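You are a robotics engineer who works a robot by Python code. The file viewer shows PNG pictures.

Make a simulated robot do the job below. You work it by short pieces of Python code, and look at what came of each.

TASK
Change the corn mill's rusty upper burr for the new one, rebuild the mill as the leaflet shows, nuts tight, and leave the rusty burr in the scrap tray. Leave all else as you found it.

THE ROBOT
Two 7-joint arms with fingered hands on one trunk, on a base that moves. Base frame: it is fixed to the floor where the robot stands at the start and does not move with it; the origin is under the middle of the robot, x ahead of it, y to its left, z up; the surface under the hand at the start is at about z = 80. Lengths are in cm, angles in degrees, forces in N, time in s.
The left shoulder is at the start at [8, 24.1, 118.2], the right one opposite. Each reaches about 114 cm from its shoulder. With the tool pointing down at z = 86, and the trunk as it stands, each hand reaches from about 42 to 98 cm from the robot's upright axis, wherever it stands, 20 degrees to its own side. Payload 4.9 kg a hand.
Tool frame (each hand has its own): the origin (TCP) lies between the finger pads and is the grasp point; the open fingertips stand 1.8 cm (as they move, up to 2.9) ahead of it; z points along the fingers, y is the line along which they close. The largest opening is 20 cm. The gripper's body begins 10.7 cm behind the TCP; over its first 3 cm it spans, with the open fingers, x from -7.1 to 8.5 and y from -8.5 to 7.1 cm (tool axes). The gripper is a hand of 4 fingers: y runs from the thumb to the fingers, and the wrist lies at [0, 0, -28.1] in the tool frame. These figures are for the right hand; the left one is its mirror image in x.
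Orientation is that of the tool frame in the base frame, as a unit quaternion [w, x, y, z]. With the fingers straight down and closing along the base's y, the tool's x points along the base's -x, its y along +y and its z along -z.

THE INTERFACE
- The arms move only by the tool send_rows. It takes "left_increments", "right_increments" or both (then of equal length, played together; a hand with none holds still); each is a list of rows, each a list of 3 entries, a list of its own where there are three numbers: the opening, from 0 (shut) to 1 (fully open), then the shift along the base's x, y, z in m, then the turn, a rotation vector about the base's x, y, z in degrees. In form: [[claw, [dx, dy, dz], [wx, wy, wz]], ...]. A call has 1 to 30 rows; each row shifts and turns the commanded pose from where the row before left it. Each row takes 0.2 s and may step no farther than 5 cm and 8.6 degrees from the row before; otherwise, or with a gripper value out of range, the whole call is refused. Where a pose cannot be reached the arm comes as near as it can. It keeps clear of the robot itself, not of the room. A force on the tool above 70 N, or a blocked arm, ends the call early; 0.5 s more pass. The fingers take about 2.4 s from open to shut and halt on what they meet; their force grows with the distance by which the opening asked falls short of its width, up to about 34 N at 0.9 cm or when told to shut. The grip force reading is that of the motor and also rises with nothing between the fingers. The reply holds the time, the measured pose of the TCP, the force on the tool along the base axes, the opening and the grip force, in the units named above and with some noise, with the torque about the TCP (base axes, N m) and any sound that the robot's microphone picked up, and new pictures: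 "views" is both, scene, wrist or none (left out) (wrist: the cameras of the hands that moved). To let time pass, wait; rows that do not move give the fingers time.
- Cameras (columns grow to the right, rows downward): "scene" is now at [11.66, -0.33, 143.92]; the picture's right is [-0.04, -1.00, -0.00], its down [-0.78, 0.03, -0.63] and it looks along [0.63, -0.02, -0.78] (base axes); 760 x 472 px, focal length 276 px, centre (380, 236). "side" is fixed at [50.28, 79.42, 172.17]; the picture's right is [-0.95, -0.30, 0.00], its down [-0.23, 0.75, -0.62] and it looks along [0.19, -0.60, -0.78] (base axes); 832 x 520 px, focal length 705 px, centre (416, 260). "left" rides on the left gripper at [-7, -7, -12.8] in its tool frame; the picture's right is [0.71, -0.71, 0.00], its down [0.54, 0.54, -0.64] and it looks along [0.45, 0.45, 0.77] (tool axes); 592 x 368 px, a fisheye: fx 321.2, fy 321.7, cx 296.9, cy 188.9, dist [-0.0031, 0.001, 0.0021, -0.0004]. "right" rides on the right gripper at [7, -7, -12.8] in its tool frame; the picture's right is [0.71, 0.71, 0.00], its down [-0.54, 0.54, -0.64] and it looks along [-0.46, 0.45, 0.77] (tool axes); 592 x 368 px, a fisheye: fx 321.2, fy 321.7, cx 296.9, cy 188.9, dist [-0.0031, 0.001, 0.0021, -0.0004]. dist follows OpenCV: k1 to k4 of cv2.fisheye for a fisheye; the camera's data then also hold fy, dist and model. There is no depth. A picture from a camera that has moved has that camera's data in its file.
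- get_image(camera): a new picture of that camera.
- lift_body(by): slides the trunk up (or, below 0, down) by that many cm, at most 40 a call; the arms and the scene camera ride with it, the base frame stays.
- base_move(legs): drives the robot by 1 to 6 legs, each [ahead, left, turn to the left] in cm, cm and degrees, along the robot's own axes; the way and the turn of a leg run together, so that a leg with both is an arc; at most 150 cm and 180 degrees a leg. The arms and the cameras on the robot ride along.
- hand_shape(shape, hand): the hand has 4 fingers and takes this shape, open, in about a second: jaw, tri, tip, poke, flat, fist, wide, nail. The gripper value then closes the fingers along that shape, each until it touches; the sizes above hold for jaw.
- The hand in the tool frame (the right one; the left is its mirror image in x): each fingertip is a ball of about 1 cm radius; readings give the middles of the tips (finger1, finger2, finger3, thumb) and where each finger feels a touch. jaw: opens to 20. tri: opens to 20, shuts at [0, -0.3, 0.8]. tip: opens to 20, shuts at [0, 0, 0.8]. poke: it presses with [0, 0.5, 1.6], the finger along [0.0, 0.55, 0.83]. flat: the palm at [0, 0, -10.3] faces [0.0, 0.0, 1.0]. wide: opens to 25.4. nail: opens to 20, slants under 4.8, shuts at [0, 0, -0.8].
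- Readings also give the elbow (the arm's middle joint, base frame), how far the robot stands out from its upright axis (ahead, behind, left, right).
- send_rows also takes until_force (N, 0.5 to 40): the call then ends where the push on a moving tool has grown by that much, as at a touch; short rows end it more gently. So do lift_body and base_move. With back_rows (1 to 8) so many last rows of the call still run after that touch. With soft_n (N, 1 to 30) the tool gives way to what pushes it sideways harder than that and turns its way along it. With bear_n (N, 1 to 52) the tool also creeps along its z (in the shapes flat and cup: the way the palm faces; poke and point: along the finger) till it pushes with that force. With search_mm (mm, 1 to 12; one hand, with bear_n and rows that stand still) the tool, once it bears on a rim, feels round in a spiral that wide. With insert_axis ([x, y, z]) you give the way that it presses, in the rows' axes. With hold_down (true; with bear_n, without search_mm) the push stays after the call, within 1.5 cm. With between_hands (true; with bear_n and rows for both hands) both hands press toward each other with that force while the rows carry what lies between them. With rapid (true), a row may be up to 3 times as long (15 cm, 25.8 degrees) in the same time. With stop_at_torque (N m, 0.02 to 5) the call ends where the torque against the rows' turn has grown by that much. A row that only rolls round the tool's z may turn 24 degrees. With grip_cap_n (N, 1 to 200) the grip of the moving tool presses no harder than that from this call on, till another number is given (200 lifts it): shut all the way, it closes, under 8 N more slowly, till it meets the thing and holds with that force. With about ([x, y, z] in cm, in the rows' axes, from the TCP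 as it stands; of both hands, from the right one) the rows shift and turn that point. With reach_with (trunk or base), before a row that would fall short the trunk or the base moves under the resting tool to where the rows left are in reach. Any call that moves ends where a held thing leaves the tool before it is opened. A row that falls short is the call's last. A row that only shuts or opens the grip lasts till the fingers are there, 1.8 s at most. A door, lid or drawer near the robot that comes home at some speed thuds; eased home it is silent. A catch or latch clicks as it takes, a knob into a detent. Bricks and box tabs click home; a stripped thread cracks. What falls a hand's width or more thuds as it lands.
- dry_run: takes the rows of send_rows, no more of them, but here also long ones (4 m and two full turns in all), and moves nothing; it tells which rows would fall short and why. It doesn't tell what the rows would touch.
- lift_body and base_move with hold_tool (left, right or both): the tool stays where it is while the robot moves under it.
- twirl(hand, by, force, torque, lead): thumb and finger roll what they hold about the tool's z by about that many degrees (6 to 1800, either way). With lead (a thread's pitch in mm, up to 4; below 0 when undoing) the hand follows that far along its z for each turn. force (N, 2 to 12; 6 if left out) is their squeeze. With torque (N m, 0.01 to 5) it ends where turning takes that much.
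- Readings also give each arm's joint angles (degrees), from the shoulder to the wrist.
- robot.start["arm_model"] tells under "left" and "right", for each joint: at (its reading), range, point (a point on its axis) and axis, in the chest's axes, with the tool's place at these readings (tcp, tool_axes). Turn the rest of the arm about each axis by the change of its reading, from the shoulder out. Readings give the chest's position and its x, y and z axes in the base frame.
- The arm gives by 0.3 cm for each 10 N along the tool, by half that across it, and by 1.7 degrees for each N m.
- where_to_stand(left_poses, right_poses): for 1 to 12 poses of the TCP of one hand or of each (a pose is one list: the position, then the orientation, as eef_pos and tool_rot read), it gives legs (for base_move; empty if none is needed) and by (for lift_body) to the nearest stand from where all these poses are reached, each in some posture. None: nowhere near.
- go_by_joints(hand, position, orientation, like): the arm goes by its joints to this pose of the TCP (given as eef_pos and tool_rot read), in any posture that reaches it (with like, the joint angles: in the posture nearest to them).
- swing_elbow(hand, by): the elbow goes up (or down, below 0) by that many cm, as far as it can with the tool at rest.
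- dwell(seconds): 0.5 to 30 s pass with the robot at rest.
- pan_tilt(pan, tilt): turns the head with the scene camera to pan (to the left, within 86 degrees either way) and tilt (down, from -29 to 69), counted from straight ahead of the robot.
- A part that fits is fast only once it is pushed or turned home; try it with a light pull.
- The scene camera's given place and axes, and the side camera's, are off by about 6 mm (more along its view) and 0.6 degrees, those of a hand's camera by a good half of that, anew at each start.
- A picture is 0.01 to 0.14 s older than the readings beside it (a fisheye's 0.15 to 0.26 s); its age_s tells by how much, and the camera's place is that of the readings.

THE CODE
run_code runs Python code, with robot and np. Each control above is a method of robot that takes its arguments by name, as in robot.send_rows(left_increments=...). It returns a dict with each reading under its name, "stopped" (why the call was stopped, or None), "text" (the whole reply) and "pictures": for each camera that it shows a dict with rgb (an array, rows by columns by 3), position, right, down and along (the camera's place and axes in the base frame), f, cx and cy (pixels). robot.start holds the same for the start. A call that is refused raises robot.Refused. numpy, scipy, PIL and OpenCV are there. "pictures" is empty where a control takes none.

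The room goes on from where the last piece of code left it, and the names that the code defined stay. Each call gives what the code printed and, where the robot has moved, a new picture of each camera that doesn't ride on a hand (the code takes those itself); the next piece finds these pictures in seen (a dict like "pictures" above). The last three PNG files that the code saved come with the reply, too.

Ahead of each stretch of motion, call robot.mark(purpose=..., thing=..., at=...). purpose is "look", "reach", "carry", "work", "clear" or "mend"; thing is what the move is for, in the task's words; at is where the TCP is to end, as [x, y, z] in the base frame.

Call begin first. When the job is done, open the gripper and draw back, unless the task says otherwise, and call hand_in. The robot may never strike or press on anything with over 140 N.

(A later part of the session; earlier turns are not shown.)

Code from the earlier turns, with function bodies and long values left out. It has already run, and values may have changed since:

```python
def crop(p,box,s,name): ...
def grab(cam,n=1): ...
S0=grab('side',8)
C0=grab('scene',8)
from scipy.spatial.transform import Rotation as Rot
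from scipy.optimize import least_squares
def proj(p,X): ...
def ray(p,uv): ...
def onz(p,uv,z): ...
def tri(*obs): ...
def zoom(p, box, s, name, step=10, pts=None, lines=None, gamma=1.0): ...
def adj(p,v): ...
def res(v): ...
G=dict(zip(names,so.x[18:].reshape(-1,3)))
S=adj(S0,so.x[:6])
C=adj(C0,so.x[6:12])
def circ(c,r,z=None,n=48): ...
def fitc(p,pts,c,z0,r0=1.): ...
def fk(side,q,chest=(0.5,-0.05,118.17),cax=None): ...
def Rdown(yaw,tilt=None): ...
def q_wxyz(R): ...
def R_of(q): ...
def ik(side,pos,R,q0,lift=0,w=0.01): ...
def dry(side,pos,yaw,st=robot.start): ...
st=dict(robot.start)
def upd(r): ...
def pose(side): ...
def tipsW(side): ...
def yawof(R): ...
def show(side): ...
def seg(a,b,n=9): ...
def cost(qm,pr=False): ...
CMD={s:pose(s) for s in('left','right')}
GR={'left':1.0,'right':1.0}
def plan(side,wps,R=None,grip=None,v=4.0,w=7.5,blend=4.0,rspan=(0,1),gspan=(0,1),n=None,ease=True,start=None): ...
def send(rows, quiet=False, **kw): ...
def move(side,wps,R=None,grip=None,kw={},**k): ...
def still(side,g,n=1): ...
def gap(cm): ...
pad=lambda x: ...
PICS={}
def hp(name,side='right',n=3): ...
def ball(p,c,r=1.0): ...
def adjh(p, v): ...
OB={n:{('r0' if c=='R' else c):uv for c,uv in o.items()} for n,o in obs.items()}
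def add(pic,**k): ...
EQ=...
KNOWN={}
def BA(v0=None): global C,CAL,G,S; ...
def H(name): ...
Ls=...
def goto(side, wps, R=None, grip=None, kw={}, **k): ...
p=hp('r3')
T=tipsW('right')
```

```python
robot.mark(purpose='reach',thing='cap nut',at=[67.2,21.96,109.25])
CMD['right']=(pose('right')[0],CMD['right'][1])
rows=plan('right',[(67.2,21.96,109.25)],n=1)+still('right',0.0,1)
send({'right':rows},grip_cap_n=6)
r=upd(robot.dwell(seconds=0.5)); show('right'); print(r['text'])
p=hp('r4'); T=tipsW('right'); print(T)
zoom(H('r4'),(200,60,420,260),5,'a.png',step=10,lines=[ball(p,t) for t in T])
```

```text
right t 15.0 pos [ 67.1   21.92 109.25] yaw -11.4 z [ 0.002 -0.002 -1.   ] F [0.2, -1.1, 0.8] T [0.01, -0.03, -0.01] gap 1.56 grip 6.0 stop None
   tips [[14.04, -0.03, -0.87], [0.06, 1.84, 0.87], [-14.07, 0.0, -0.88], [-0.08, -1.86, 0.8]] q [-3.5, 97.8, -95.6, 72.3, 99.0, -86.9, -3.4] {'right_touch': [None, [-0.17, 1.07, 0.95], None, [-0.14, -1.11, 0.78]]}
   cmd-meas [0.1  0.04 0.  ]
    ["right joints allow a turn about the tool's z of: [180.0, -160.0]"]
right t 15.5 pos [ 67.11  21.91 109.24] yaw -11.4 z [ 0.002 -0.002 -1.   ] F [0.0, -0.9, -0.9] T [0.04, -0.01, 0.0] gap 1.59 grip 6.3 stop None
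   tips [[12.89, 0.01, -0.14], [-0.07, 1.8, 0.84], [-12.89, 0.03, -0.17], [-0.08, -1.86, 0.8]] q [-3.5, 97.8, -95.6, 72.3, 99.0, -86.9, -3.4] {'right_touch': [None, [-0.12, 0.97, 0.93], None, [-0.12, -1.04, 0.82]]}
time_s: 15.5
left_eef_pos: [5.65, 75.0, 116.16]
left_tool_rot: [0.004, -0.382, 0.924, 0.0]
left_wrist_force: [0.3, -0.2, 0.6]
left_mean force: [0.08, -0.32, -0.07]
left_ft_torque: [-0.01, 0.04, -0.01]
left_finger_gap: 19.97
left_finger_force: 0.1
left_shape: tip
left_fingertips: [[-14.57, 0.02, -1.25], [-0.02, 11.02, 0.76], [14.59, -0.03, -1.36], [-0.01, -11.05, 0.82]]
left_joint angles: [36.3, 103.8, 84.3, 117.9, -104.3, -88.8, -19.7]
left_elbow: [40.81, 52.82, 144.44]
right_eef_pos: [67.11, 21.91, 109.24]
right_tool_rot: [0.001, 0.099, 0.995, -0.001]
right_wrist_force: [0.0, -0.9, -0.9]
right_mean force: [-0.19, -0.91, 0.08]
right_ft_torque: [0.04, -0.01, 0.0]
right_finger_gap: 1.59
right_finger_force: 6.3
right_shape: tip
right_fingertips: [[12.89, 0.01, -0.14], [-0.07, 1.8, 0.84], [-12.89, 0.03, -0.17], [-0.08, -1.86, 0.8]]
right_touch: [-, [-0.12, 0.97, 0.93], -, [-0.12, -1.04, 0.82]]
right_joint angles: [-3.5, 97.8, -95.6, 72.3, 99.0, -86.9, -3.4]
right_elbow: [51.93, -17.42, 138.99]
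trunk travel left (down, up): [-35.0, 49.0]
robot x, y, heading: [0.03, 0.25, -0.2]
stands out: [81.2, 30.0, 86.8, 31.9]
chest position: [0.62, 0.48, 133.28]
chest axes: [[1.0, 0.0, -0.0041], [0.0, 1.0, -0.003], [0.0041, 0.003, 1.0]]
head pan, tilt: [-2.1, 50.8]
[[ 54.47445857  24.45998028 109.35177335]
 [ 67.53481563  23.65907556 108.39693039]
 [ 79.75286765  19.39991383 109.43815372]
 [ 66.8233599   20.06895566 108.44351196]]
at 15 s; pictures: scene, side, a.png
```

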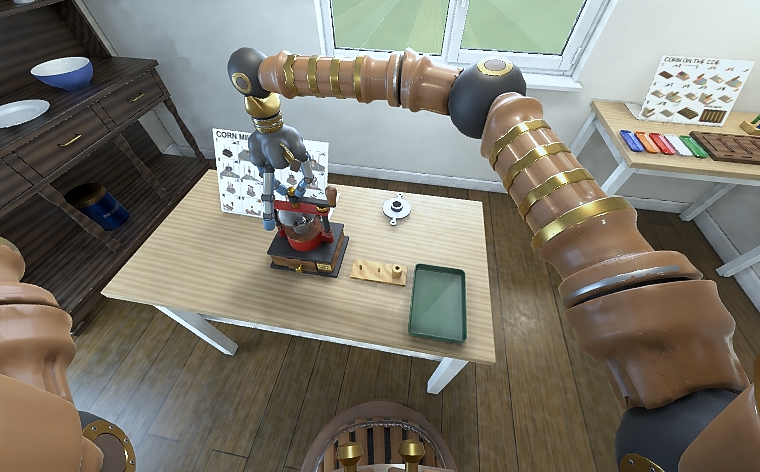

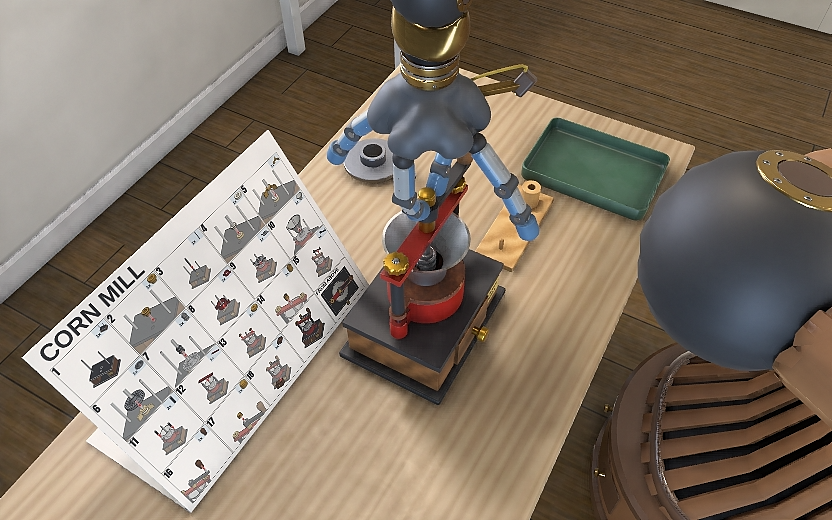

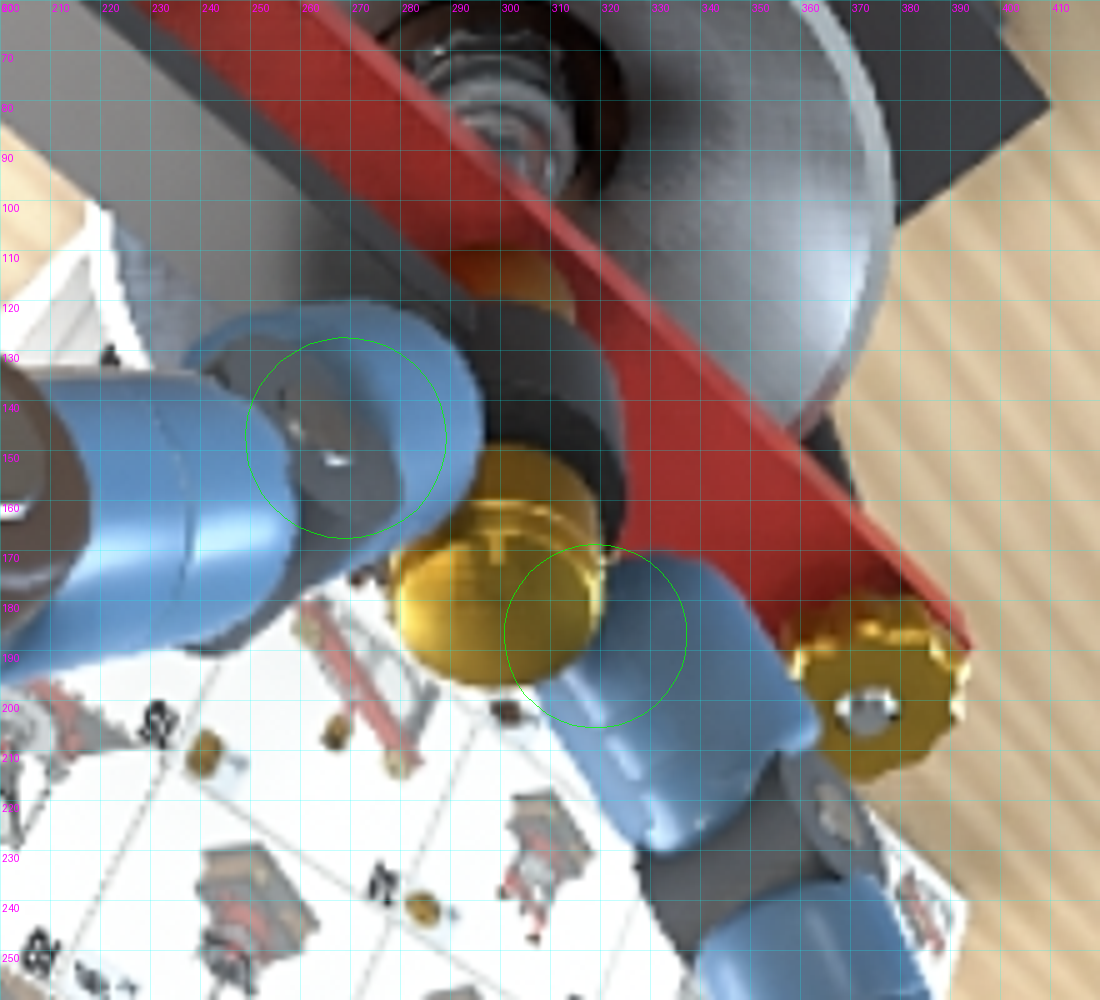

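```python
def extra(r): return [l for l in r['text'].split('\n') if not l.startswith(('left_','right_','time_s','trunk','robot x','stands','chest','head pan','left joints'))]
robot.mark(purpose='work',thing='cap nut',at=[67.2,21.9,110])
r=upd(robot.twirl(hand='right',by=-35,force=8,lead=-1.5)); show('right'); print(extra(r)); CMD['right']=pose('right')
p=hp('r5'); zoom(H('r5'),(60,0,420,260),3.5,'a.png',step=20)
```

```text
right t 21.7 pos [ 67.1   21.93 109.27] yaw 23.5 z [-0.002 -0.    -1.   ] F [-0.5, -1.0, -0.7] T [0.02, 0.03, -0.03] gap 2.33 grip 0.1 stop None
   tips [[14.42, -0.03, -1.11], [0.04, 2.23, 0.78], [-14.43, 0.01, -1.05], [0.03, -2.24, 0.85]] q [-3.8, 87.8, -80.9, 72.2, 85.0, -97.8, -38.1] {}
['fingers rolled: -35.0', 'strokes: 1']
at 22 s; pictures: scene, side, a.png
```

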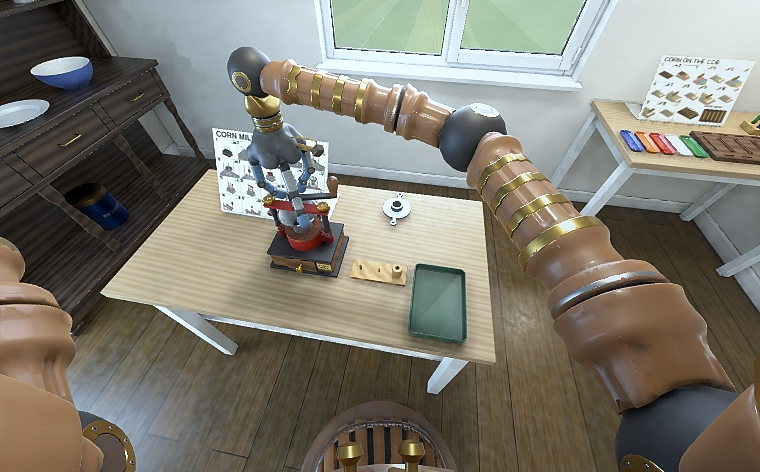

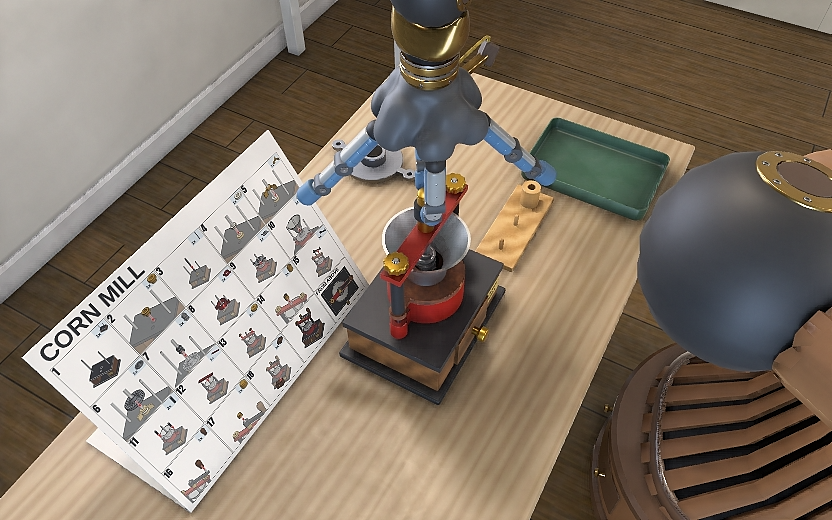

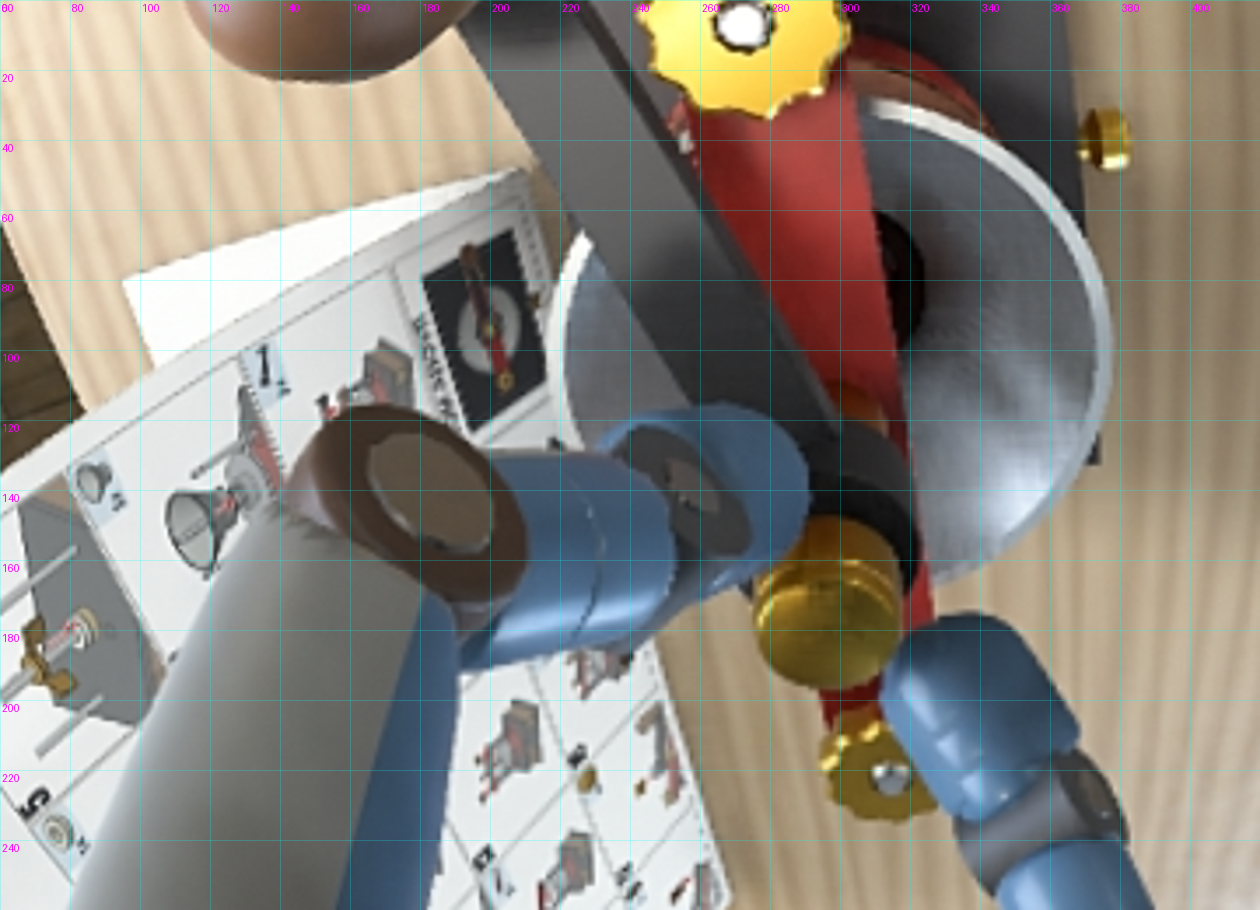

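```python
M=np.array([67.22,21.9])
p=H('r5'); 
zoom(p,(140,0,340,140),6,'a.png',step=10)
for q in [(190,8),(215,50),(258,112)]: 
    X=onz(p,q,106.6); print(X.round(2))
a=onz(p,(190,8),106.6);b=onz(p,(258,112),106.6); print('crank dir',np.degrees(np.arctan2(*(a-b)[[1,0]])))
def Rside(az,down=0,roll=0):
    # tool z along azimuth az, pitched down; at roll 0 the tool y points up
    z=np.array([np.cos(np.radians(az))*np.cos(np.radians(down)),np.sin(np.radians(az))*np.cos(np.radians(down)),-np.sin(np.radians(down))])
    x=np.cross([0,0,1],z); x/=np.linalg.norm(x); y=np.cross(z,x)
    return Rot.from_matrix(np.c_[x,y,z])*Rot.from_euler('z',roll,degrees=True)
qc=np.array(st['left_joint angles'])
for ang in (140,125):
  for roll in (0,90,180,270):
    K=np.r_[M+19*np.array([np.cos(np.radians(ang)),np.sin(np.radians(ang))]),109]
    Rl=Rside(ang-180,0,roll)
    print(ang,roll,ik('left',K,Rl,np.array([55,45,-30,120,-40,-50,0.]),15),ik('left',K,Rl,qc,15),'rot',np.degrees((Rl*pose('left')[1].inv()).magnitude()).round(0))
```

```text
[ 68.79  12.43 106.6 ]
[ 68.64  14.9  106.6 ]
[ 68.11  18.88 106.6 ]
crank dir -83.99666760337145
140 0 (array([ 67.,  -5., -16., 130.,  90., -92., -54.]), np.float64(0.02), array([ 9., 24., 88.])) (array([  15.,  117.,  147.,  126.,  -73., -115., -172.]), np.float64(6.0), array([ 47.,  37., 151.])) rot 176.0
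140 90 (array([  67.,   -5.,  -16.,  130.,   90.,  -92., -144.]), np.float64(0.03), array([ 9., 24., 88.])) (array([  19.,  118.,  147.,  132.,  -80., -115.,   86.]), np.float64(4.05), array([ 46.,  39., 151.])) rot 123.0
140 180 (array([ 60.,  -5.,  -9., 130., -90.,  91., -54.]), np.float64(0.02), array([ 9., 24., 88.])) (array([  19.,  118.,  147.,  132.,  -80., -115.,   -4.]), np.float64(4.06), array([ 46.,  39., 151.])) rot 90.0
140 270 (array([ 67.,  -5., -16., 130.,  90., -92.,  36.]), np.float64(0.02), array([ 9., 24., 88.])) (array([  19.,  118.,  147.,  132.,  -80., -115.,  -94.]), np.float64(4.06), array([ 46.,  39., 151.])) rot 117.0
125 0 (array([ 64.,  10., -17., 113.,  99., -98., -56.]), np.float64(0.01), array([14., 34., 90.])) (array([  21.,  113.,  147.,  122.,  -92., -115.,  172.]), np.float64(5.71), array([ 47.,  41., 148.])) rot 173.0
125 90 (array([ 107.,   69., -108.,  113.,  -19.,   44.,  -11.]), np.float64(0.04), array([ -0.,  65., 116.])) (array([  19.,  114.,  147.,  116.,  -88., -115.,   93.]), np.float64(3.86), array([ 47.,  40., 148.])) rot 115.0
125 180 (array([107.,  23., -72., 113., -70.,  80., -61.]), np.float64(0.04), array([ 6., 43., 93.])) (array([  19.,  114.,  147.,  116.,  -88., -115.,    3.]), np.float64(3.85), array([ 47.,  40., 148.])) rot 90.0
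125 270 (array([ 65.,  10., -18., 113.,  99., -98.,  33.]), np.float64(0.01), array([14., 34., 90.])) (array([  19.,  114.,  147.,  116.,  -88., -115.,  -87.]), np.float64(3.85), array([ 47.,  40., 148.])) rot 126.0
at 22 s; pictures: a.png
```

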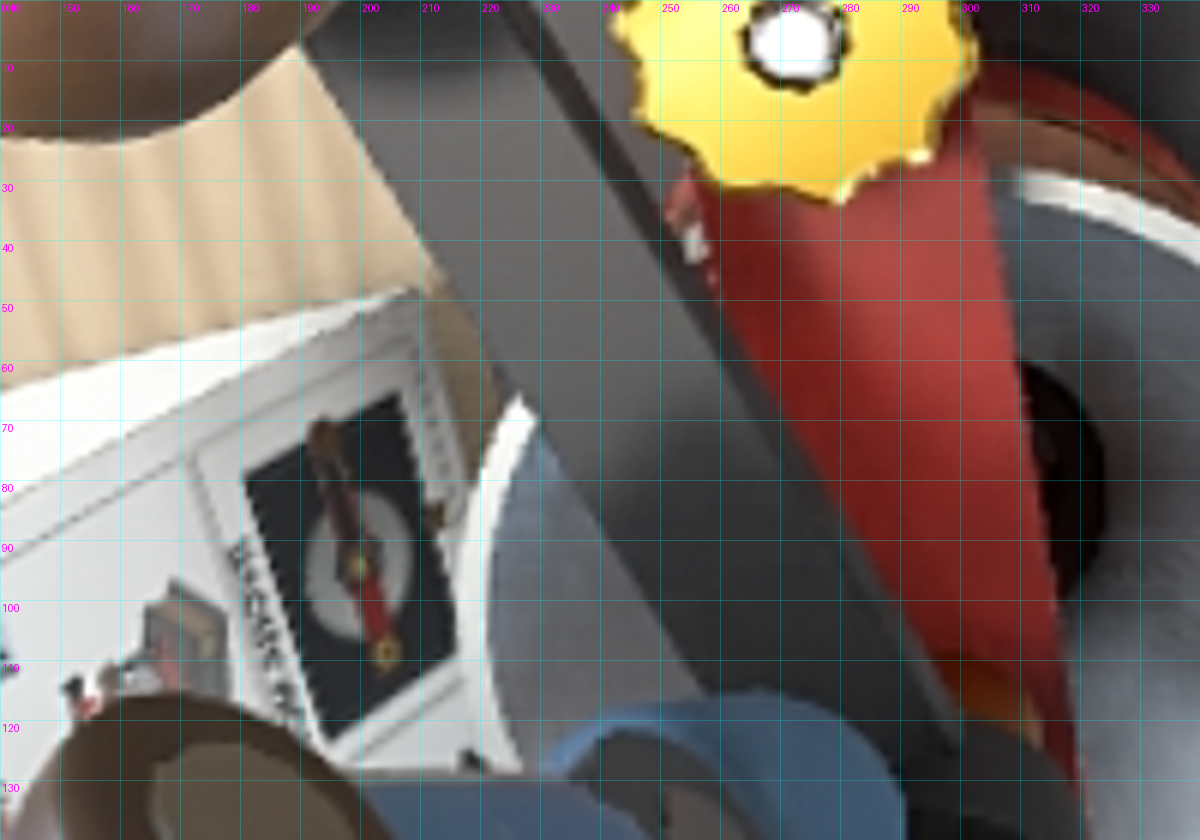

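```python
def roll_rows(side,deg,g,step=20,dz=0.0,g0=None):
    n=int(np.ceil(abs(deg)/step))
    return [[g,[0,0,dz/100/n],[0,0,deg/n]] for i in range(n)]
robot.mark(purpose='reach',thing='cap nut',at=[67.22,21.9,109.25])
GR['right']=gap(3.5)
send({'right':roll_rows('right',-62.5,gap(3.5))})
r=upd(robot.hand_shape(shape='jaw',hand='right')); GR['right']=1.0; show('right')
send({'right':still('right',gap(4),1)},quiet=True)
send({'right':roll_rows('right',-130,gap(4),step=22)})
p=hp('r6'); zoom(H('r6'),(0,0,592,368),2.5,'a.png',step=20,lines=[circ(M,1.05,109.25)])
```

```text
right t 23.0 pos [ 67.06  21.92 109.15] yaw -39.5 z [-0.006  0.    -1.   ] F [-0.5, -0.5, -0.8] T [-0.02, 0.0, 0.01] gap 3.31 grip 0.1 stop None
   tips [[14.24, 0.06, -1.11], [0.0, 2.71, 0.81], [-14.28, 0.0, -1.09], [0.04, -2.59, 0.82]] q [-4.0, 86.7, -79.2, 72.1, 83.5, -99.1, 24.6] {}
   cmd-meas [0.04 0.01 0.12]
    ["right joints allow a turn about the tool's z of: [150.0, -190.0]"]
right t 23.9 pos [ 67.06  21.93 109.13] yaw -39.0 z [-0.004 -0.001 -1.   ] F [-0.1, 0.8, 0.1] T [0.0, 0.0, -0.02] gap 18.91 grip 0.1 stop None
   tips [[10.93, 0.03, 0.82], [0.09, 10.76, 0.91], [-10.95, 0.01, 0.78], [0.02, -10.77, 0.9]] q [-4.0, 86.7, -79.2, 72.1, 83.5, -99.0, 24.3] {}
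right t 29.3 pos [ 67.1   21.92 109.26] yaw -169.2 z [ 0.002 -0.004 -1.   ] F [0.1, 1.2, 0.2] T [-0.03, 0.02, 0.0] gap 4.04 grip 0.1 stop None
   tips [[2.96, 0.01, 0.74], [0.02, 2.91, 0.78], [-3.1, 0.06, 0.81], [0.03, -2.97, 0.81]] q [-4.8, 84.0, -74.7, 72.1, 79.0, -102.5, 154.1] {}
   cmd-meas [0.   0.01 0.01]
    ["right joints allow a turn about the tool's z of: [20.0, -320.0]"]
at 29 s; pictures: scene, side, a.png
```

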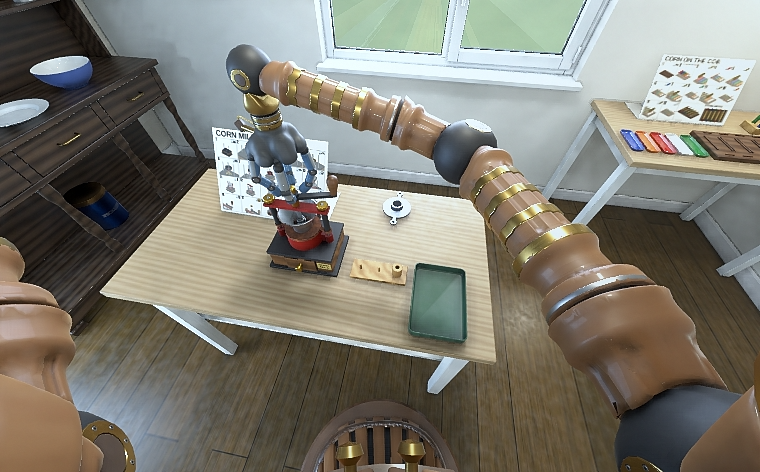

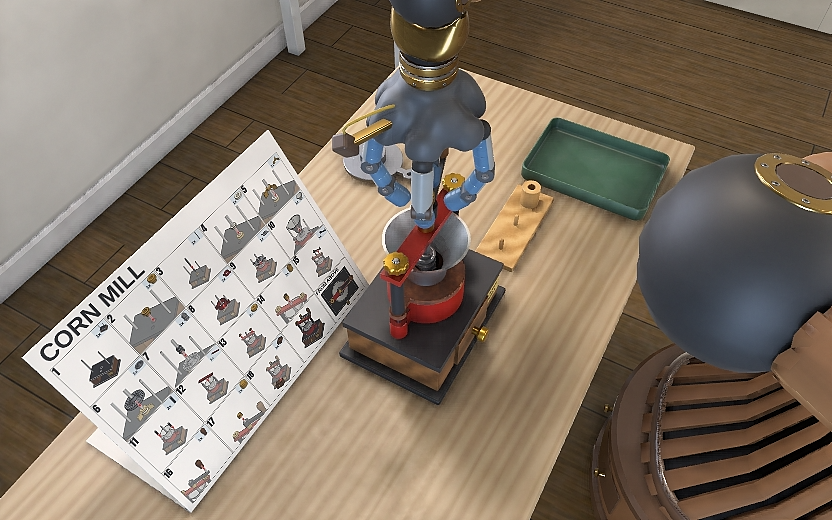

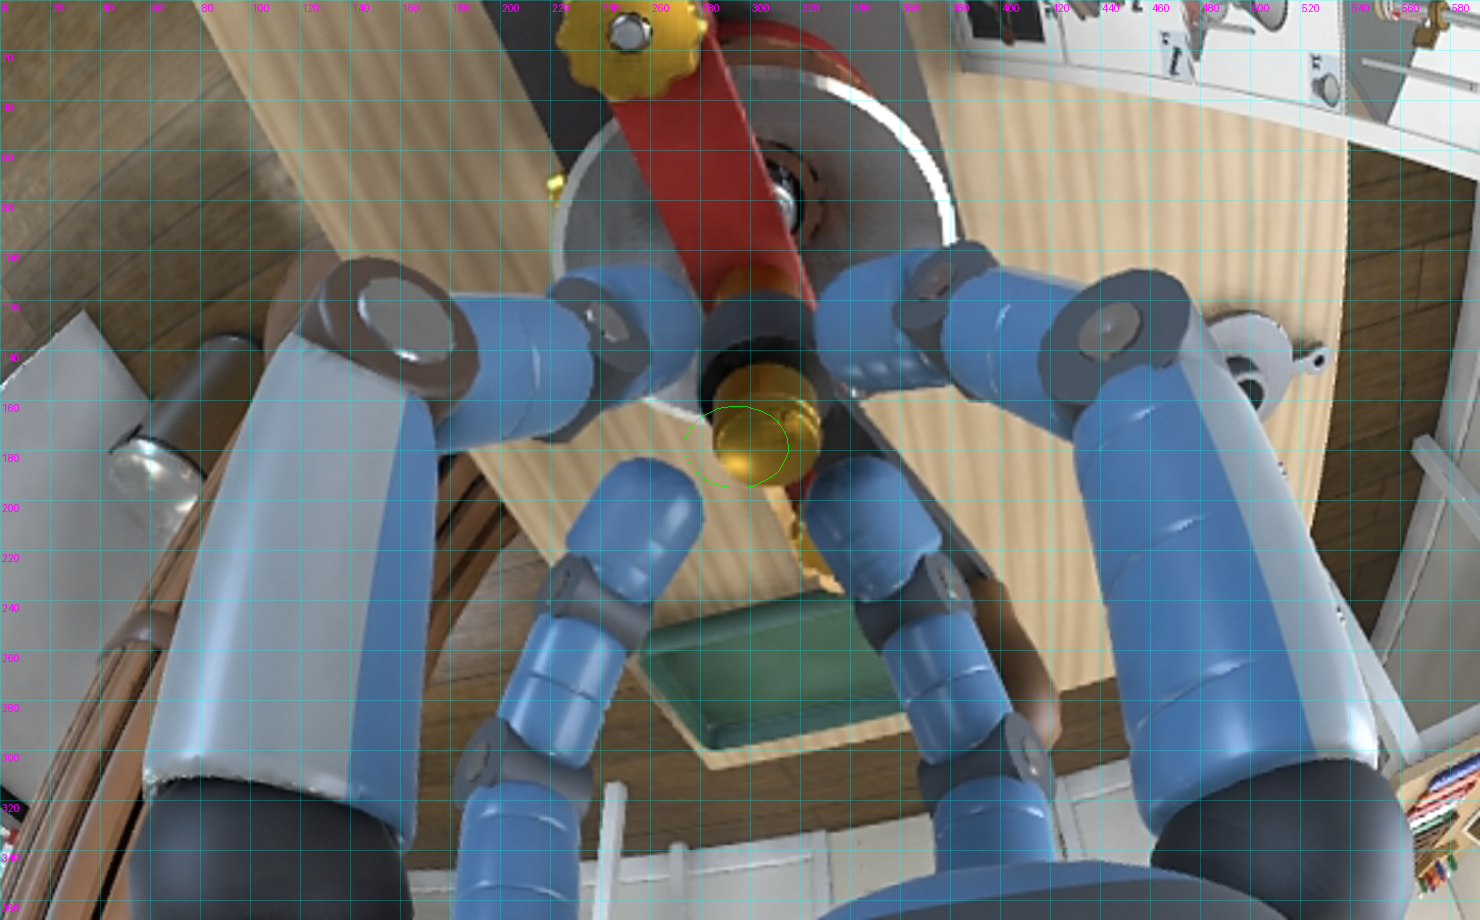

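```python
PICS['r0']['tcp']=(np.array(robot.start['right_eef_pos']),R_of(robot.start['right_tool_rot']))
for k in ['r0','r1','r2','r3','r4','r5','r6']:
    p=PICS[k]; P,R=p['tcp']
    B=R.inv().as_matrix()@np.array([p['right'],p['down'],p['along']]).T
    print(k,P,R.inv().apply(p['position']-P).round(2),B[:,0].round(4),B[:,2].round(4),'tcp px',proj(p,P).round(1))
zoom(PICS['r6'],(210,0,400,200),6,'a.png'); zoom(PICS['r5'],(230,0,400,240),5,'b.png'); zoom(PICS['r6'],(480,110,560,180),10,'c.png')
```

```text
r0 [ 62.6  -25.71 113.33] [  6.68  -7.12 -12.88] [ 0.7059  0.7083 -0.0012] [-0.4556  0.4553  0.765 ] tcp px [[303.1 172.3]]
r1 [ 62.76 -25.74 128.29] [  6.9   -7.11 -12.87] [ 0.707   0.7072 -0.0015] [-0.4527  0.4543  0.7672] tcp px [[299.5 176. ]]
r2 [ 66.56  21.11 119.15] [  6.72  -6.95 -12.9 ] [ 0.706   0.7082 -0.0008] [-0.4533  0.4528  0.7677] tcp px [[300.3 172. ]]
r3 [ 67.45  21.87 109.59] [  6.94  -7.05 -12.74] [ 0.7064  0.7078 -0.0016] [-0.4526  0.4534  0.7679] tcp px [[298.2 177.7]]
r4 [ 67.11  21.91 109.24] [  6.88  -6.96 -12.66] [ 0.7052  0.7092 -0.0032] [-0.4538  0.4547  0.7664] tcp px [[297.8 176.1]]
r5 [ 67.1   21.93 109.27] [  6.97  -7.03 -12.61] [7.062e-01 7.080e-01 5.000e-04] [-0.4549  0.4533  0.7666] tcp px [[298.  178.6]]
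r6 [ 67.1   21.92 109.26] [  7.26  -6.99 -12.8 ] [0.7075 0.7066 0.0016] [-0.4547  0.4535  0.7665] tcp px [[293.4 179. ]]
at 29 s; pictures: a.png, b.png, c.png
```

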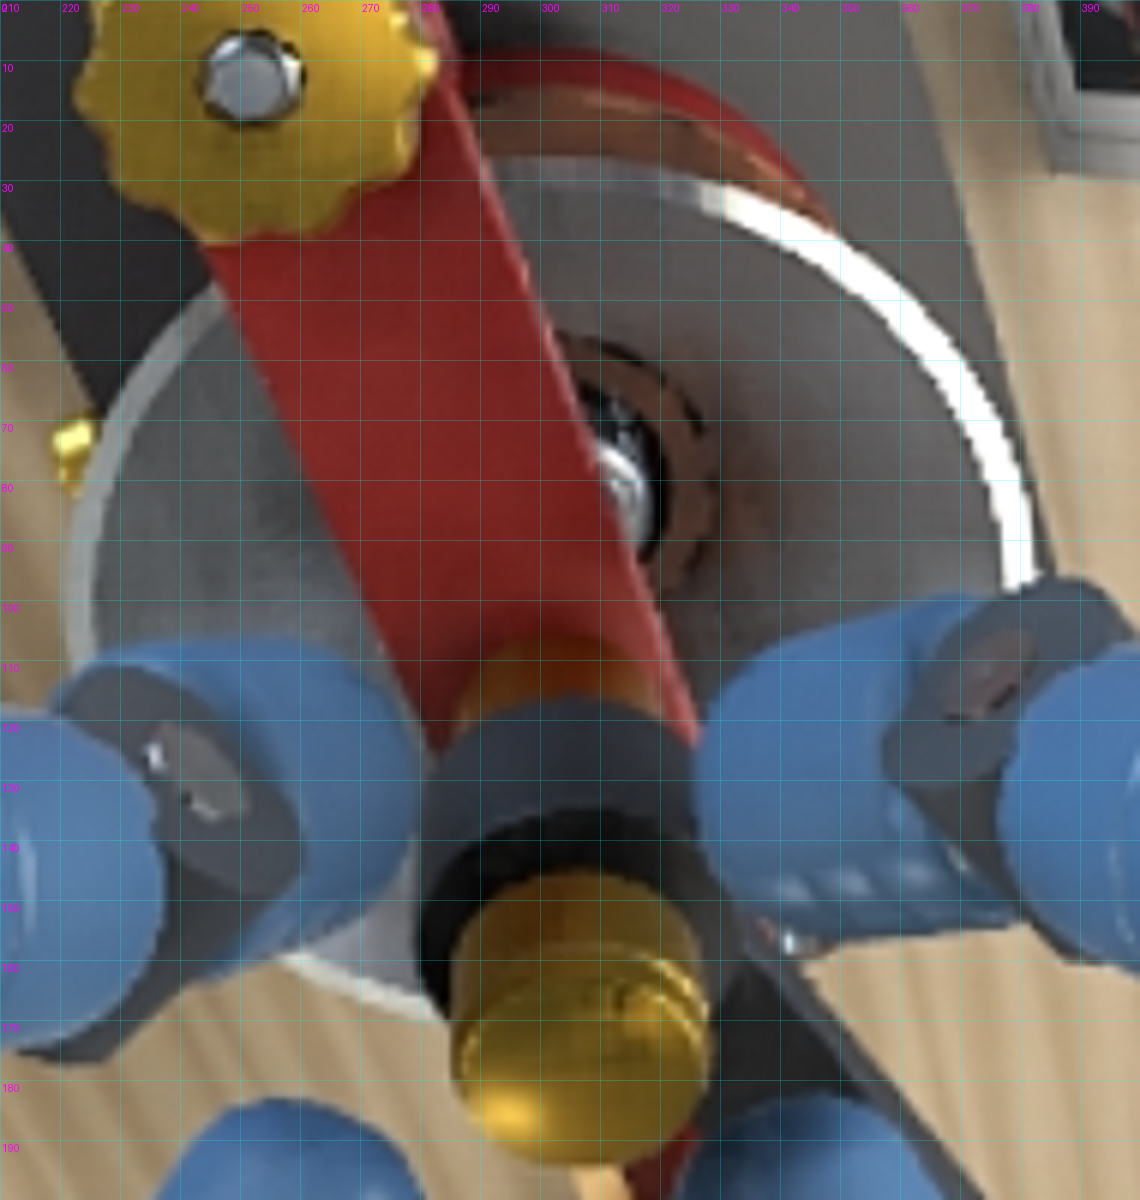

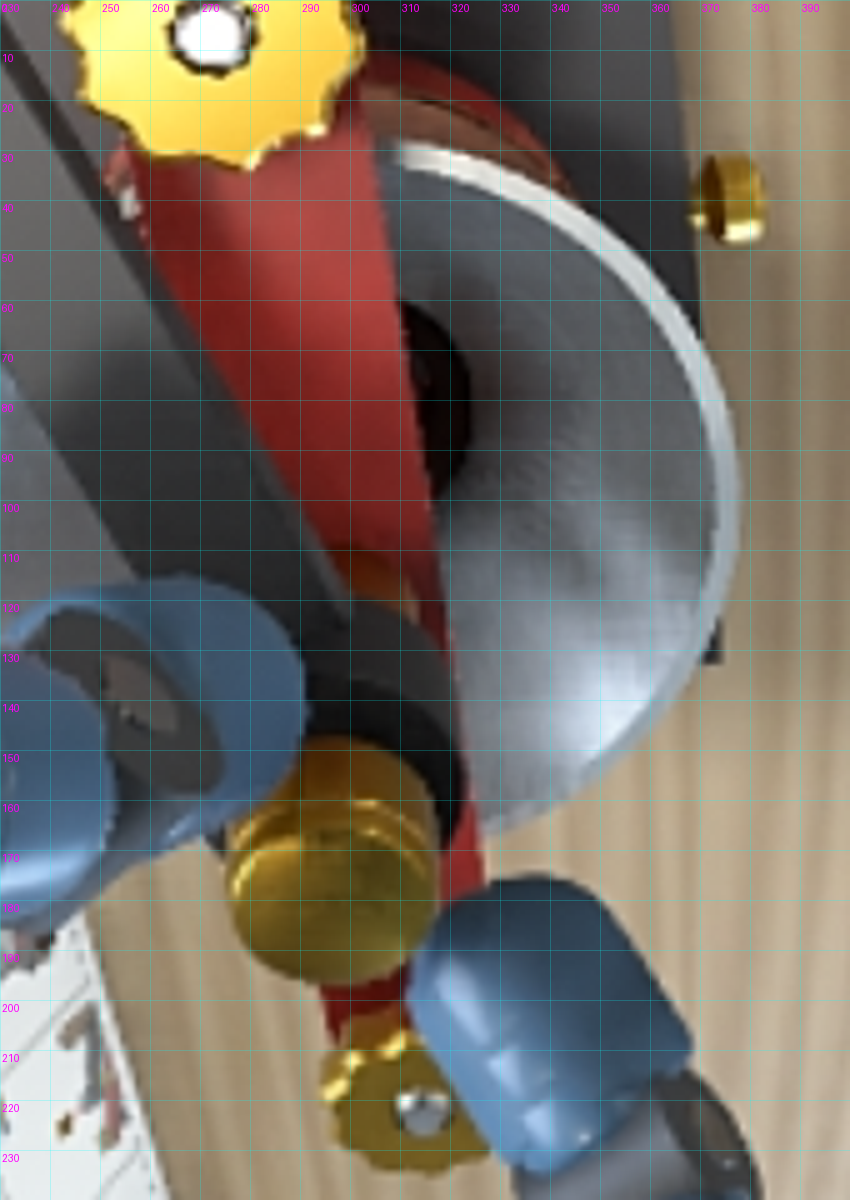

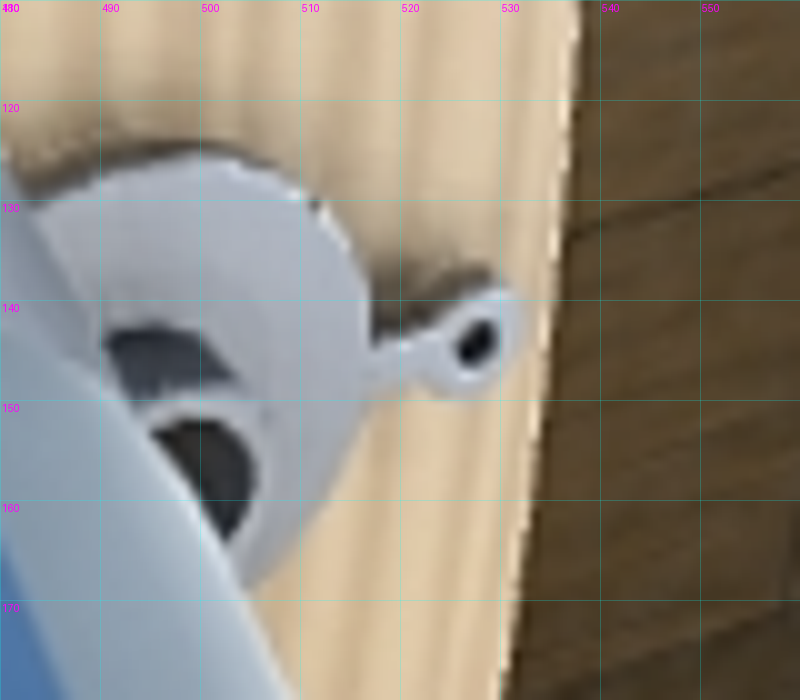

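```python
add('r4',cap=(299,180.5),rodL=(373.3,202.5),brFL=(394,188.3),tFL=(410,80.8))
add('r5',cap=(296.5,180),rodL=(314.3,223))
add('r6',cap=(306.8,177.7),rodL=(251,13.7),hfar=(527.5,144.2))
import copy
RAW=dict(PICS)
def fromtcp(p):
    q=dict(p); P,R=p['tcp']
    q['position']=P+R.apply([7,-7,-12.8]); a=np.array([-0.4545,0.4545,0.766]); r=np.array([1,1,0])/2**.5
    q['along']=R.apply(a); q['right']=R.apply(r); q['down']=R.apply(np.cross(a,r)); return q
print('given camera places'); BA(CAL); CALa=CAL.copy()
PICS={k:(fromtcp(v) if 'tcp' in v else v) for k,v in RAW.items()}
print('from tool readings'); BA(CAL)
PICS=dict(RAW)
```

```text
given camera places
[[ 0.44  0.24 -0.4   0.1  -0.1   0.04]
 [-0.2   0.39 -0.04 -0.48  0.26  0.38]
 [-0.42  0.18  0.04  0.52  0.35 -0.12]]
rodL [ 69.07  29.56 104.73] {'S': 0.5, 'C': 0.7, 'r2': 0.1, 'r3': 0.6, 'r4': 0.2, 'r5': 0.7, 'r6': 1.9}
brFL [ 67.99  31.3  103.05] {'S': 0.2, 'C': 0.6, 'r2': 1.3, 'r3': 0.5, 'r4': 0.4}
brFR [ 64.32  12.81 103.05] {'S': 0.2, 'C': 0.2}
tFL [61.9  33.36 88.72] {'S': 0.2, 'C': 0.2, 'r2': 0.0, 'r3': 0.4, 'r4': 0.4}
tFR [57.93 13.31 88.73] {'S': 0.6, 'C': 0.3, 'r0': 1.3}
tBR [73.05 10.08 88.72] {'C': 0.2, 'r0': 0.3, 'r1': 1.8, 'r2': 0.4}
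bFL [61.56 34.38 81.48] {'S': 0.1, 'C': 0.1}
bFR [57.1  12.22 81.48] {'S': 0.4, 'C': 0.5, 'r0': 1.0, 'r1': 0.6}
bBR [73.41  8.93 81.48] {'C': 0.3, 'r0': 0.7, 'r1': 1.8}
pFL [57.    8.14 81.71] {'S': 0.2, 'C': 0.7, 'r0': 0.1}
pBR [ 60.1  -10.78  81.71] {'S': 0.5, 'C': 0.3, 'r0': 0.2}
pFR [53.44 -9.32 81.7 ] {'C': 0.4, 'r0': 0.2}
peg1 [59.62  4.52 83.78] {'S': 0.2, 'C': 0.4, 'r0': 0.1}
peg2 [58.41 -1.39 83.78] {'S': 0.5, 'C': 0.2, 'r0': 0.4}
hfar [ 94.39 -10.92  82.12] {'S': 0.2, 'C': 0.1, 'r0': 0.6, 'r1': 0.3, 'r2': 0.7, 'r6': 6.8}
hnear [79.29 -7.31 82.09] {'S': 0.3, 'C': 0.3, 'r0': 0.1, 'r1': 0.9, 'r2': 0.1}
btop [86.85 -9.11 84.03] {'S': 0.2, 'C': 0.1, 'r0': 0.3, 'r1': 0.8, 'r2': 0.1}
sock [57.34 -6.99 85.56] {'S': 0.1, 'C': 0.1, 'r0': 0.1}
lfTR [ 92.48  14.62 107.12] {'S': 0.0, 'C': 0.0}
knob [ 65.26  10.97 110.38] {'S': 0.1, 'C': 0.2}
tBL [77.07 30.19 88.73] {'r1': 0.8, 'S': 0.3}
cap [ 67.46  21.8  109.33] {'r2': 1.0, 'S': 0.4, 'C': 0.3, 'r3': 2.2, 'r4': 0.7, 'r5': 1.2, 'r6': 0.3}
lfTL [102.03  55.32 107.15] {'r2': 0.2, 'S': 0.1}
from tool readings
[[ 0.65  0.57 -0.2   0.09  0.11 -0.16]
 [-0.62  0.3   0.06 -0.36  0.36  0.29]
 [-0.33  0.02 -0.    0.52  0.2   0.02]]
rodL [ 68.95  29.62 104.67] {'S': 0.3, 'C': 0.7, 'r2': 2.5, 'r3': 0.7, 'r4': 0.7, 'r5': 0.3, 'r6': 2.7}
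brFL [ 67.84  31.37 102.94] {'S': 0.3, 'C': 0.6, 'r2': 0.6, 'r3': 1.0, 'r4': 0.6}
brFR [ 64.11  12.79 102.93] {'S': 0.2, 'C': 0.3}
tFL [61.73 33.42 88.52] {'S': 0.4, 'C': 0.0, 'r2': 0.9, 'r3': 0.9, 'r4': 0.4}
tFR [57.61 13.3  88.54] {'S': 0.4, 'C': 0.2, 'r0': 0.7}
tBR [72.75 10.04 88.51] {'C': 0.3, 'r0': 0.9, 'r1': 1.2, 'r2': 0.4}
bFL [61.33 34.48 81.29] {'S': 0.1, 'C': 0.2}
bFR [56.85 12.25 81.29] {'S': 0.8, 'C': 0.4, 'r0': 0.1, 'r1': 0.8}
bBR [73.07  8.89 81.29] {'C': 0.3, 'r0': 0.4, 'r1': 1.7}
pFL [56.63  8.11 81.51] {'S': 0.4, 'C': 0.5, 'r0': 0.2}
pBR [ 59.68 -10.84  81.52] {'S': 0.3, 'C': 0.4, 'r0': 0.1}
pFR [53.01 -9.36 81.52] {'C': 0.3, 'r0': 0.2}
peg1 [59.26  4.47 83.59] {'S': 0.3, 'C': 0.5, 'r0': 0.4}
peg2 [58.01 -1.44 83.6 ] {'S': 0.7, 'C': 0.2, 'r0': 0.6}
hfar [ 94.1  -11.01  81.94] {'S': 0.1, 'C': 0.1, 'r0': 0.3, 'r1': 1.1, 'r2': 0.6, 'r6': 6.7}
hnear [78.96 -7.34 81.92] {'S': 0.2, 'C': 0.1, 'r0': 0.6, 'r1': 1.2, 'r2': 0.1}
btop [86.56 -9.19 83.84] {'S': 0.2, 'C': 0.1, 'r0': 0.4, 'r1': 0.6, 'r2': 0.2}
sock [56.93 -7.05 85.4 ] {'S': 0.2, 'C': 0.1, 'r0': 0.2}
lfTR [ 92.39  14.56 106.95] {'S': 0.0, 'C': 0.0}
knob [ 65.07  10.92 110.25] {'S': 0.1, 'C': 0.2}
tBL [76.95 30.23 88.54] {'r1': 0.6, 'S': 0.1}
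cap [ 67.31  21.83 109.24] {'r2': 3.0, 'S': 0.4, 'C': 0.4, 'r3': 1.6, 'r4': 0.2, 'r5': 2.4, 'r6': 0.2}
lfTL [102.    55.42 107.04] {'r2': 0.2, 'S': 0.1}
at 29 s; pictures: none, as the robot has not moved
```

```python
def BA2(src='cam',sp=0.1,sr=0.1,verbose=True):
    global CAL,G,S,C,PE
    names=list(OB); pk=sorted({c for o in OB.values() for c in o}-{'S','C'})
    base={k:(fromtcp(PICS[k]) if src=='tcp' else PICS[k]) for k in pk}; n0=18+6*len(pk)
    def cams(v): 
        d={k:adj(adjh(base[k],v[12:18]),v[18+6*i:24+6*i]) for i,k in enumerate(pk)}; d['S']=adj(S0,v[:6]); d['C']=adj(C0,v[6:12]); return d
    v0=np.r_[CAL,np.zeros(6*len(pk))]; cs=cams(v0)
    X0=np.array([G[n] if n in G else tri(*[(cs[c],uv) for c,uv in OB[n].items()])[0] for n in names])
    idx={c:[i for i,n in enumerate(names) if c in OB[n]] for c in cs}; uv={c:np.array([OB[names[i]][c] for i in idx[c]]) for c in cs}
    def res(v):
        cs=cams(v); X=v[n0:].reshape(-1,3); r=[]
        for c in cs: r+=list(((proj(cs[c],X[idx[c]])-uv[c])/0.6).ravel())
        r+=list(v[:12]/np.array([.5]*3+[.45]*3+[.5]*3+[.45]*3))+list(v[12:18]/np.array([.3,.3,.3,.35,.35,.35]))
        r+=list(v[18:n0]/np.tile([sp]*3+[sr]*3,len(pk)))
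        d=dict(zip(names,X))
        for a,b in EQ: r.append((d[a][2]-d[b][2])/0.05)
        for n,(x,s) in KNOWN.items(): r+=list((d[n]-x)/s)
        return np.array(r)
    s=least_squares(res,np.r_[v0,X0.ravel()]); CAL=s.x[:18]; G=dict(zip(names,s.x[n0:].reshape(-1,3)))
    cs=cams(s.x); S=cs['S'];C=cs['C']; PE=dict(zip(pk,s.x[18:n0].reshape(-1,6)))
    print('cost',round(s.cost,1)); print(CAL.reshape(3,6).round(2))
    if verbose:
        for k in pk: print(k,PE[k].round(2))
        for n in names: print(n,G[n].round(2),max(round(float(np.linalg.norm(proj(cs[c],G[n])[0]-u)),1) for c,u in OB[n].items()))
    return cs
cs=BA2('cam'); cs=BA2('tcp')
```

```text
cost 51.0
[[ 0.89  0.64 -0.44 -0.07  0.23 -0.15]
 [-0.48  0.22  0.1  -0.44  0.41  0.34]
 [-0.44  0.22  0.03  0.89  0.44 -0.1 ]]
r0 [-0.04 -0.02 -0.02 -0.03  0.02  0.04]
r1 [ 0.06  0.06  0.05  0.1  -0.05 -0.07]
r2 [ 0.02  0.02  0.02 -0.02  0.06 -0.12]
r3 [ 0.05  0.06 -0.07 -0.04 -0.   -0.03]
r4 [-0.02 -0.08  0.    0.02  0.01 -0.02]
r5 [-0.03 -0.08 -0.03  0.01 -0.02 -0.03]
r6 [-0.05  0.    0.07  0.07 -0.05  0.27]
rodL [ 69.07  29.58 104.5 ] 1.1
brFL [ 67.95  31.31 102.89] 0.8
brFR [ 64.21  12.7  102.88] 0.2
tFL [61.73 33.33 88.55] 0.4
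tFR [57.69 13.21 88.56] 0.8
tBR [72.79  9.92 88.53] 0.8
bFL [61.36 34.37 81.33] 0.2
bFR [56.84 12.14 81.33] 0.5
bBR [73.09  8.71 81.32] 0.9
pFL [56.69  7.99 81.55] 0.6
pBR [ 59.78 -10.98  81.56] 0.5
pFR [53.13 -9.48 81.55] 0.4
peg1 [59.33  4.36 83.62] 0.5
peg2 [58.11 -1.56 83.62] 0.5
hfar [ 94.01 -11.1   82.01] 1.9
hnear [78.98 -7.48 81.99] 0.5
btop [86.57 -9.28 83.88] 0.3
sock [57.04 -7.17 85.44] 0.1
lfTR [ 92.46  14.52 106.89] 0.2
knob [ 65.18  10.86 110.22] 0.2
tBL [76.91 30.19 88.56] 0.6
cap [ 67.45  21.74 109.21] 0.8
lfTL [102.12  55.31 106.75] 0.1
cost 59.0
[[ 0.82  0.66 -0.42 -0.05  0.2  -0.27]
 [-0.66  0.3   0.11 -0.43  0.42  0.27]
 [-0.38  0.17 -0.    0.94  0.31  0.04]]
r0 [ 0.06 -0.    0.06  0.02 -0.08 -0.01]
r1 [-0.01  0.06  0.04  0.1   0.02 -0.03]
r2 [ 0.14  0.03  0.08 -0.02  0.03 -0.17]
r3 [-0.02  0.02 -0.12 -0.07  0.03 -0.01]
r4 [-0.03 -0.06 -0.04  0.04 -0.   -0.04]
r5 [-0.1  -0.11 -0.09 -0.01  0.   -0.03]
r6 [-0.04  0.02  0.08  0.1  -0.05  0.3 ]
rodL [ 68.92  29.59 104.52] 1.2
brFL [ 67.81  31.32 102.89] 0.7
brFR [ 64.03  12.72 102.89] 0.3
tFL [61.62 33.34 88.51] 0.3
tFR [57.53 13.23 88.52] 0.7
tBR [72.63  9.92 88.49] 0.8
bFL [61.25 34.38 81.29] 0.2
bFR [56.7  12.15 81.3 ] 0.5
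bBR [72.93  8.7  81.29] 0.9
pFL [56.52  8.01 81.53] 0.6
pBR [ 59.57 -10.95  81.54] 0.5
pFR [52.92 -9.44 81.53] 0.4
peg1 [59.15  4.37 83.6 ] 0.5
peg2 [57.92 -1.54 83.6 ] 0.5
hfar [ 93.78 -11.15  82.03] 2.1
hnear [78.78 -7.48 82.  ] 0.6
btop [86.35 -9.3  83.88] 0.3
sock [56.83 -7.14 85.44] 0.1
lfTR [ 92.28  14.48 106.9 ] 0.1
knob [ 65.    10.87 110.22] 0.1
tBL [76.8  30.16 88.52] 0.6
cap [ 67.28  21.76 109.22] 1.0
lfTL [102.03  55.25 106.8 ] 0.1
at 29 s; pictures: none, as the robot has not moved
```

```python
def centre(side='right'):
    T=np.array(st[side+'_fingertips']); A=np.c_[2*T[:,:2],np.ones(4)]; s=np.linalg.lstsq(A,(T[:,:2]**2).sum(1),rcond=None)[0]
    r=np.sqrt(s[2]+s[0]**2+s[1]**2); P,R=pose(side); c=P+R.apply([s[0],s[1],T[:,2].mean()])
    print('   centre tool',s[:2].round(2),'r',r.round(2),'world',c.round(2)); return c
robot.mark(purpose='work',thing='cap nut',at=[67.3,21.8,109.3])
CMD['right']=(pose('right')[0],CMD['right'][1])
send({'right':plan('right',[(67.25,21.83,109.26)],n=1)+still('right',0.0,1)+still('right',0.0,2)},grip_cap_n=12)
centre(); p=hp('r7'); zoom(p,(200,60,420,260),5,'a.png')
```

```text
right t 31.1 pos [ 67.23  21.85 109.18] yaw -169.0 z [ 0.003 -0.006 -1.   ] F [0.9, 0.0, -0.5] T [-0.03, 0.02, 0.01] gap 1.59 grip 8.4 stop None
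   tips [[1.8, 0.0, 0.76], [-0.08, 1.77, 0.89], [-1.75, -0.1, 0.71], [0.02, -1.83, 0.81]] q [-4.7, 83.9, -74.7, 72.2, 78.9, -102.5, 153.7] {'right_touch': [[1.13, 0.07, 0.83], [-0.09, 0.94, 0.85], [-1.05, -0.18, 0.83], [0.22, -1.15, 0.74]]}
   cmd-meas [ 0.02 -0.02  0.08]
    ["right joints allow a turn about the tool's z of: [20.0, -320.0]"]
   centre tool [ 0.02 -0.03] r 1.79 world [ 67.25  21.88 108.39]
at 31 s; pictures: scene, side, a.png
```

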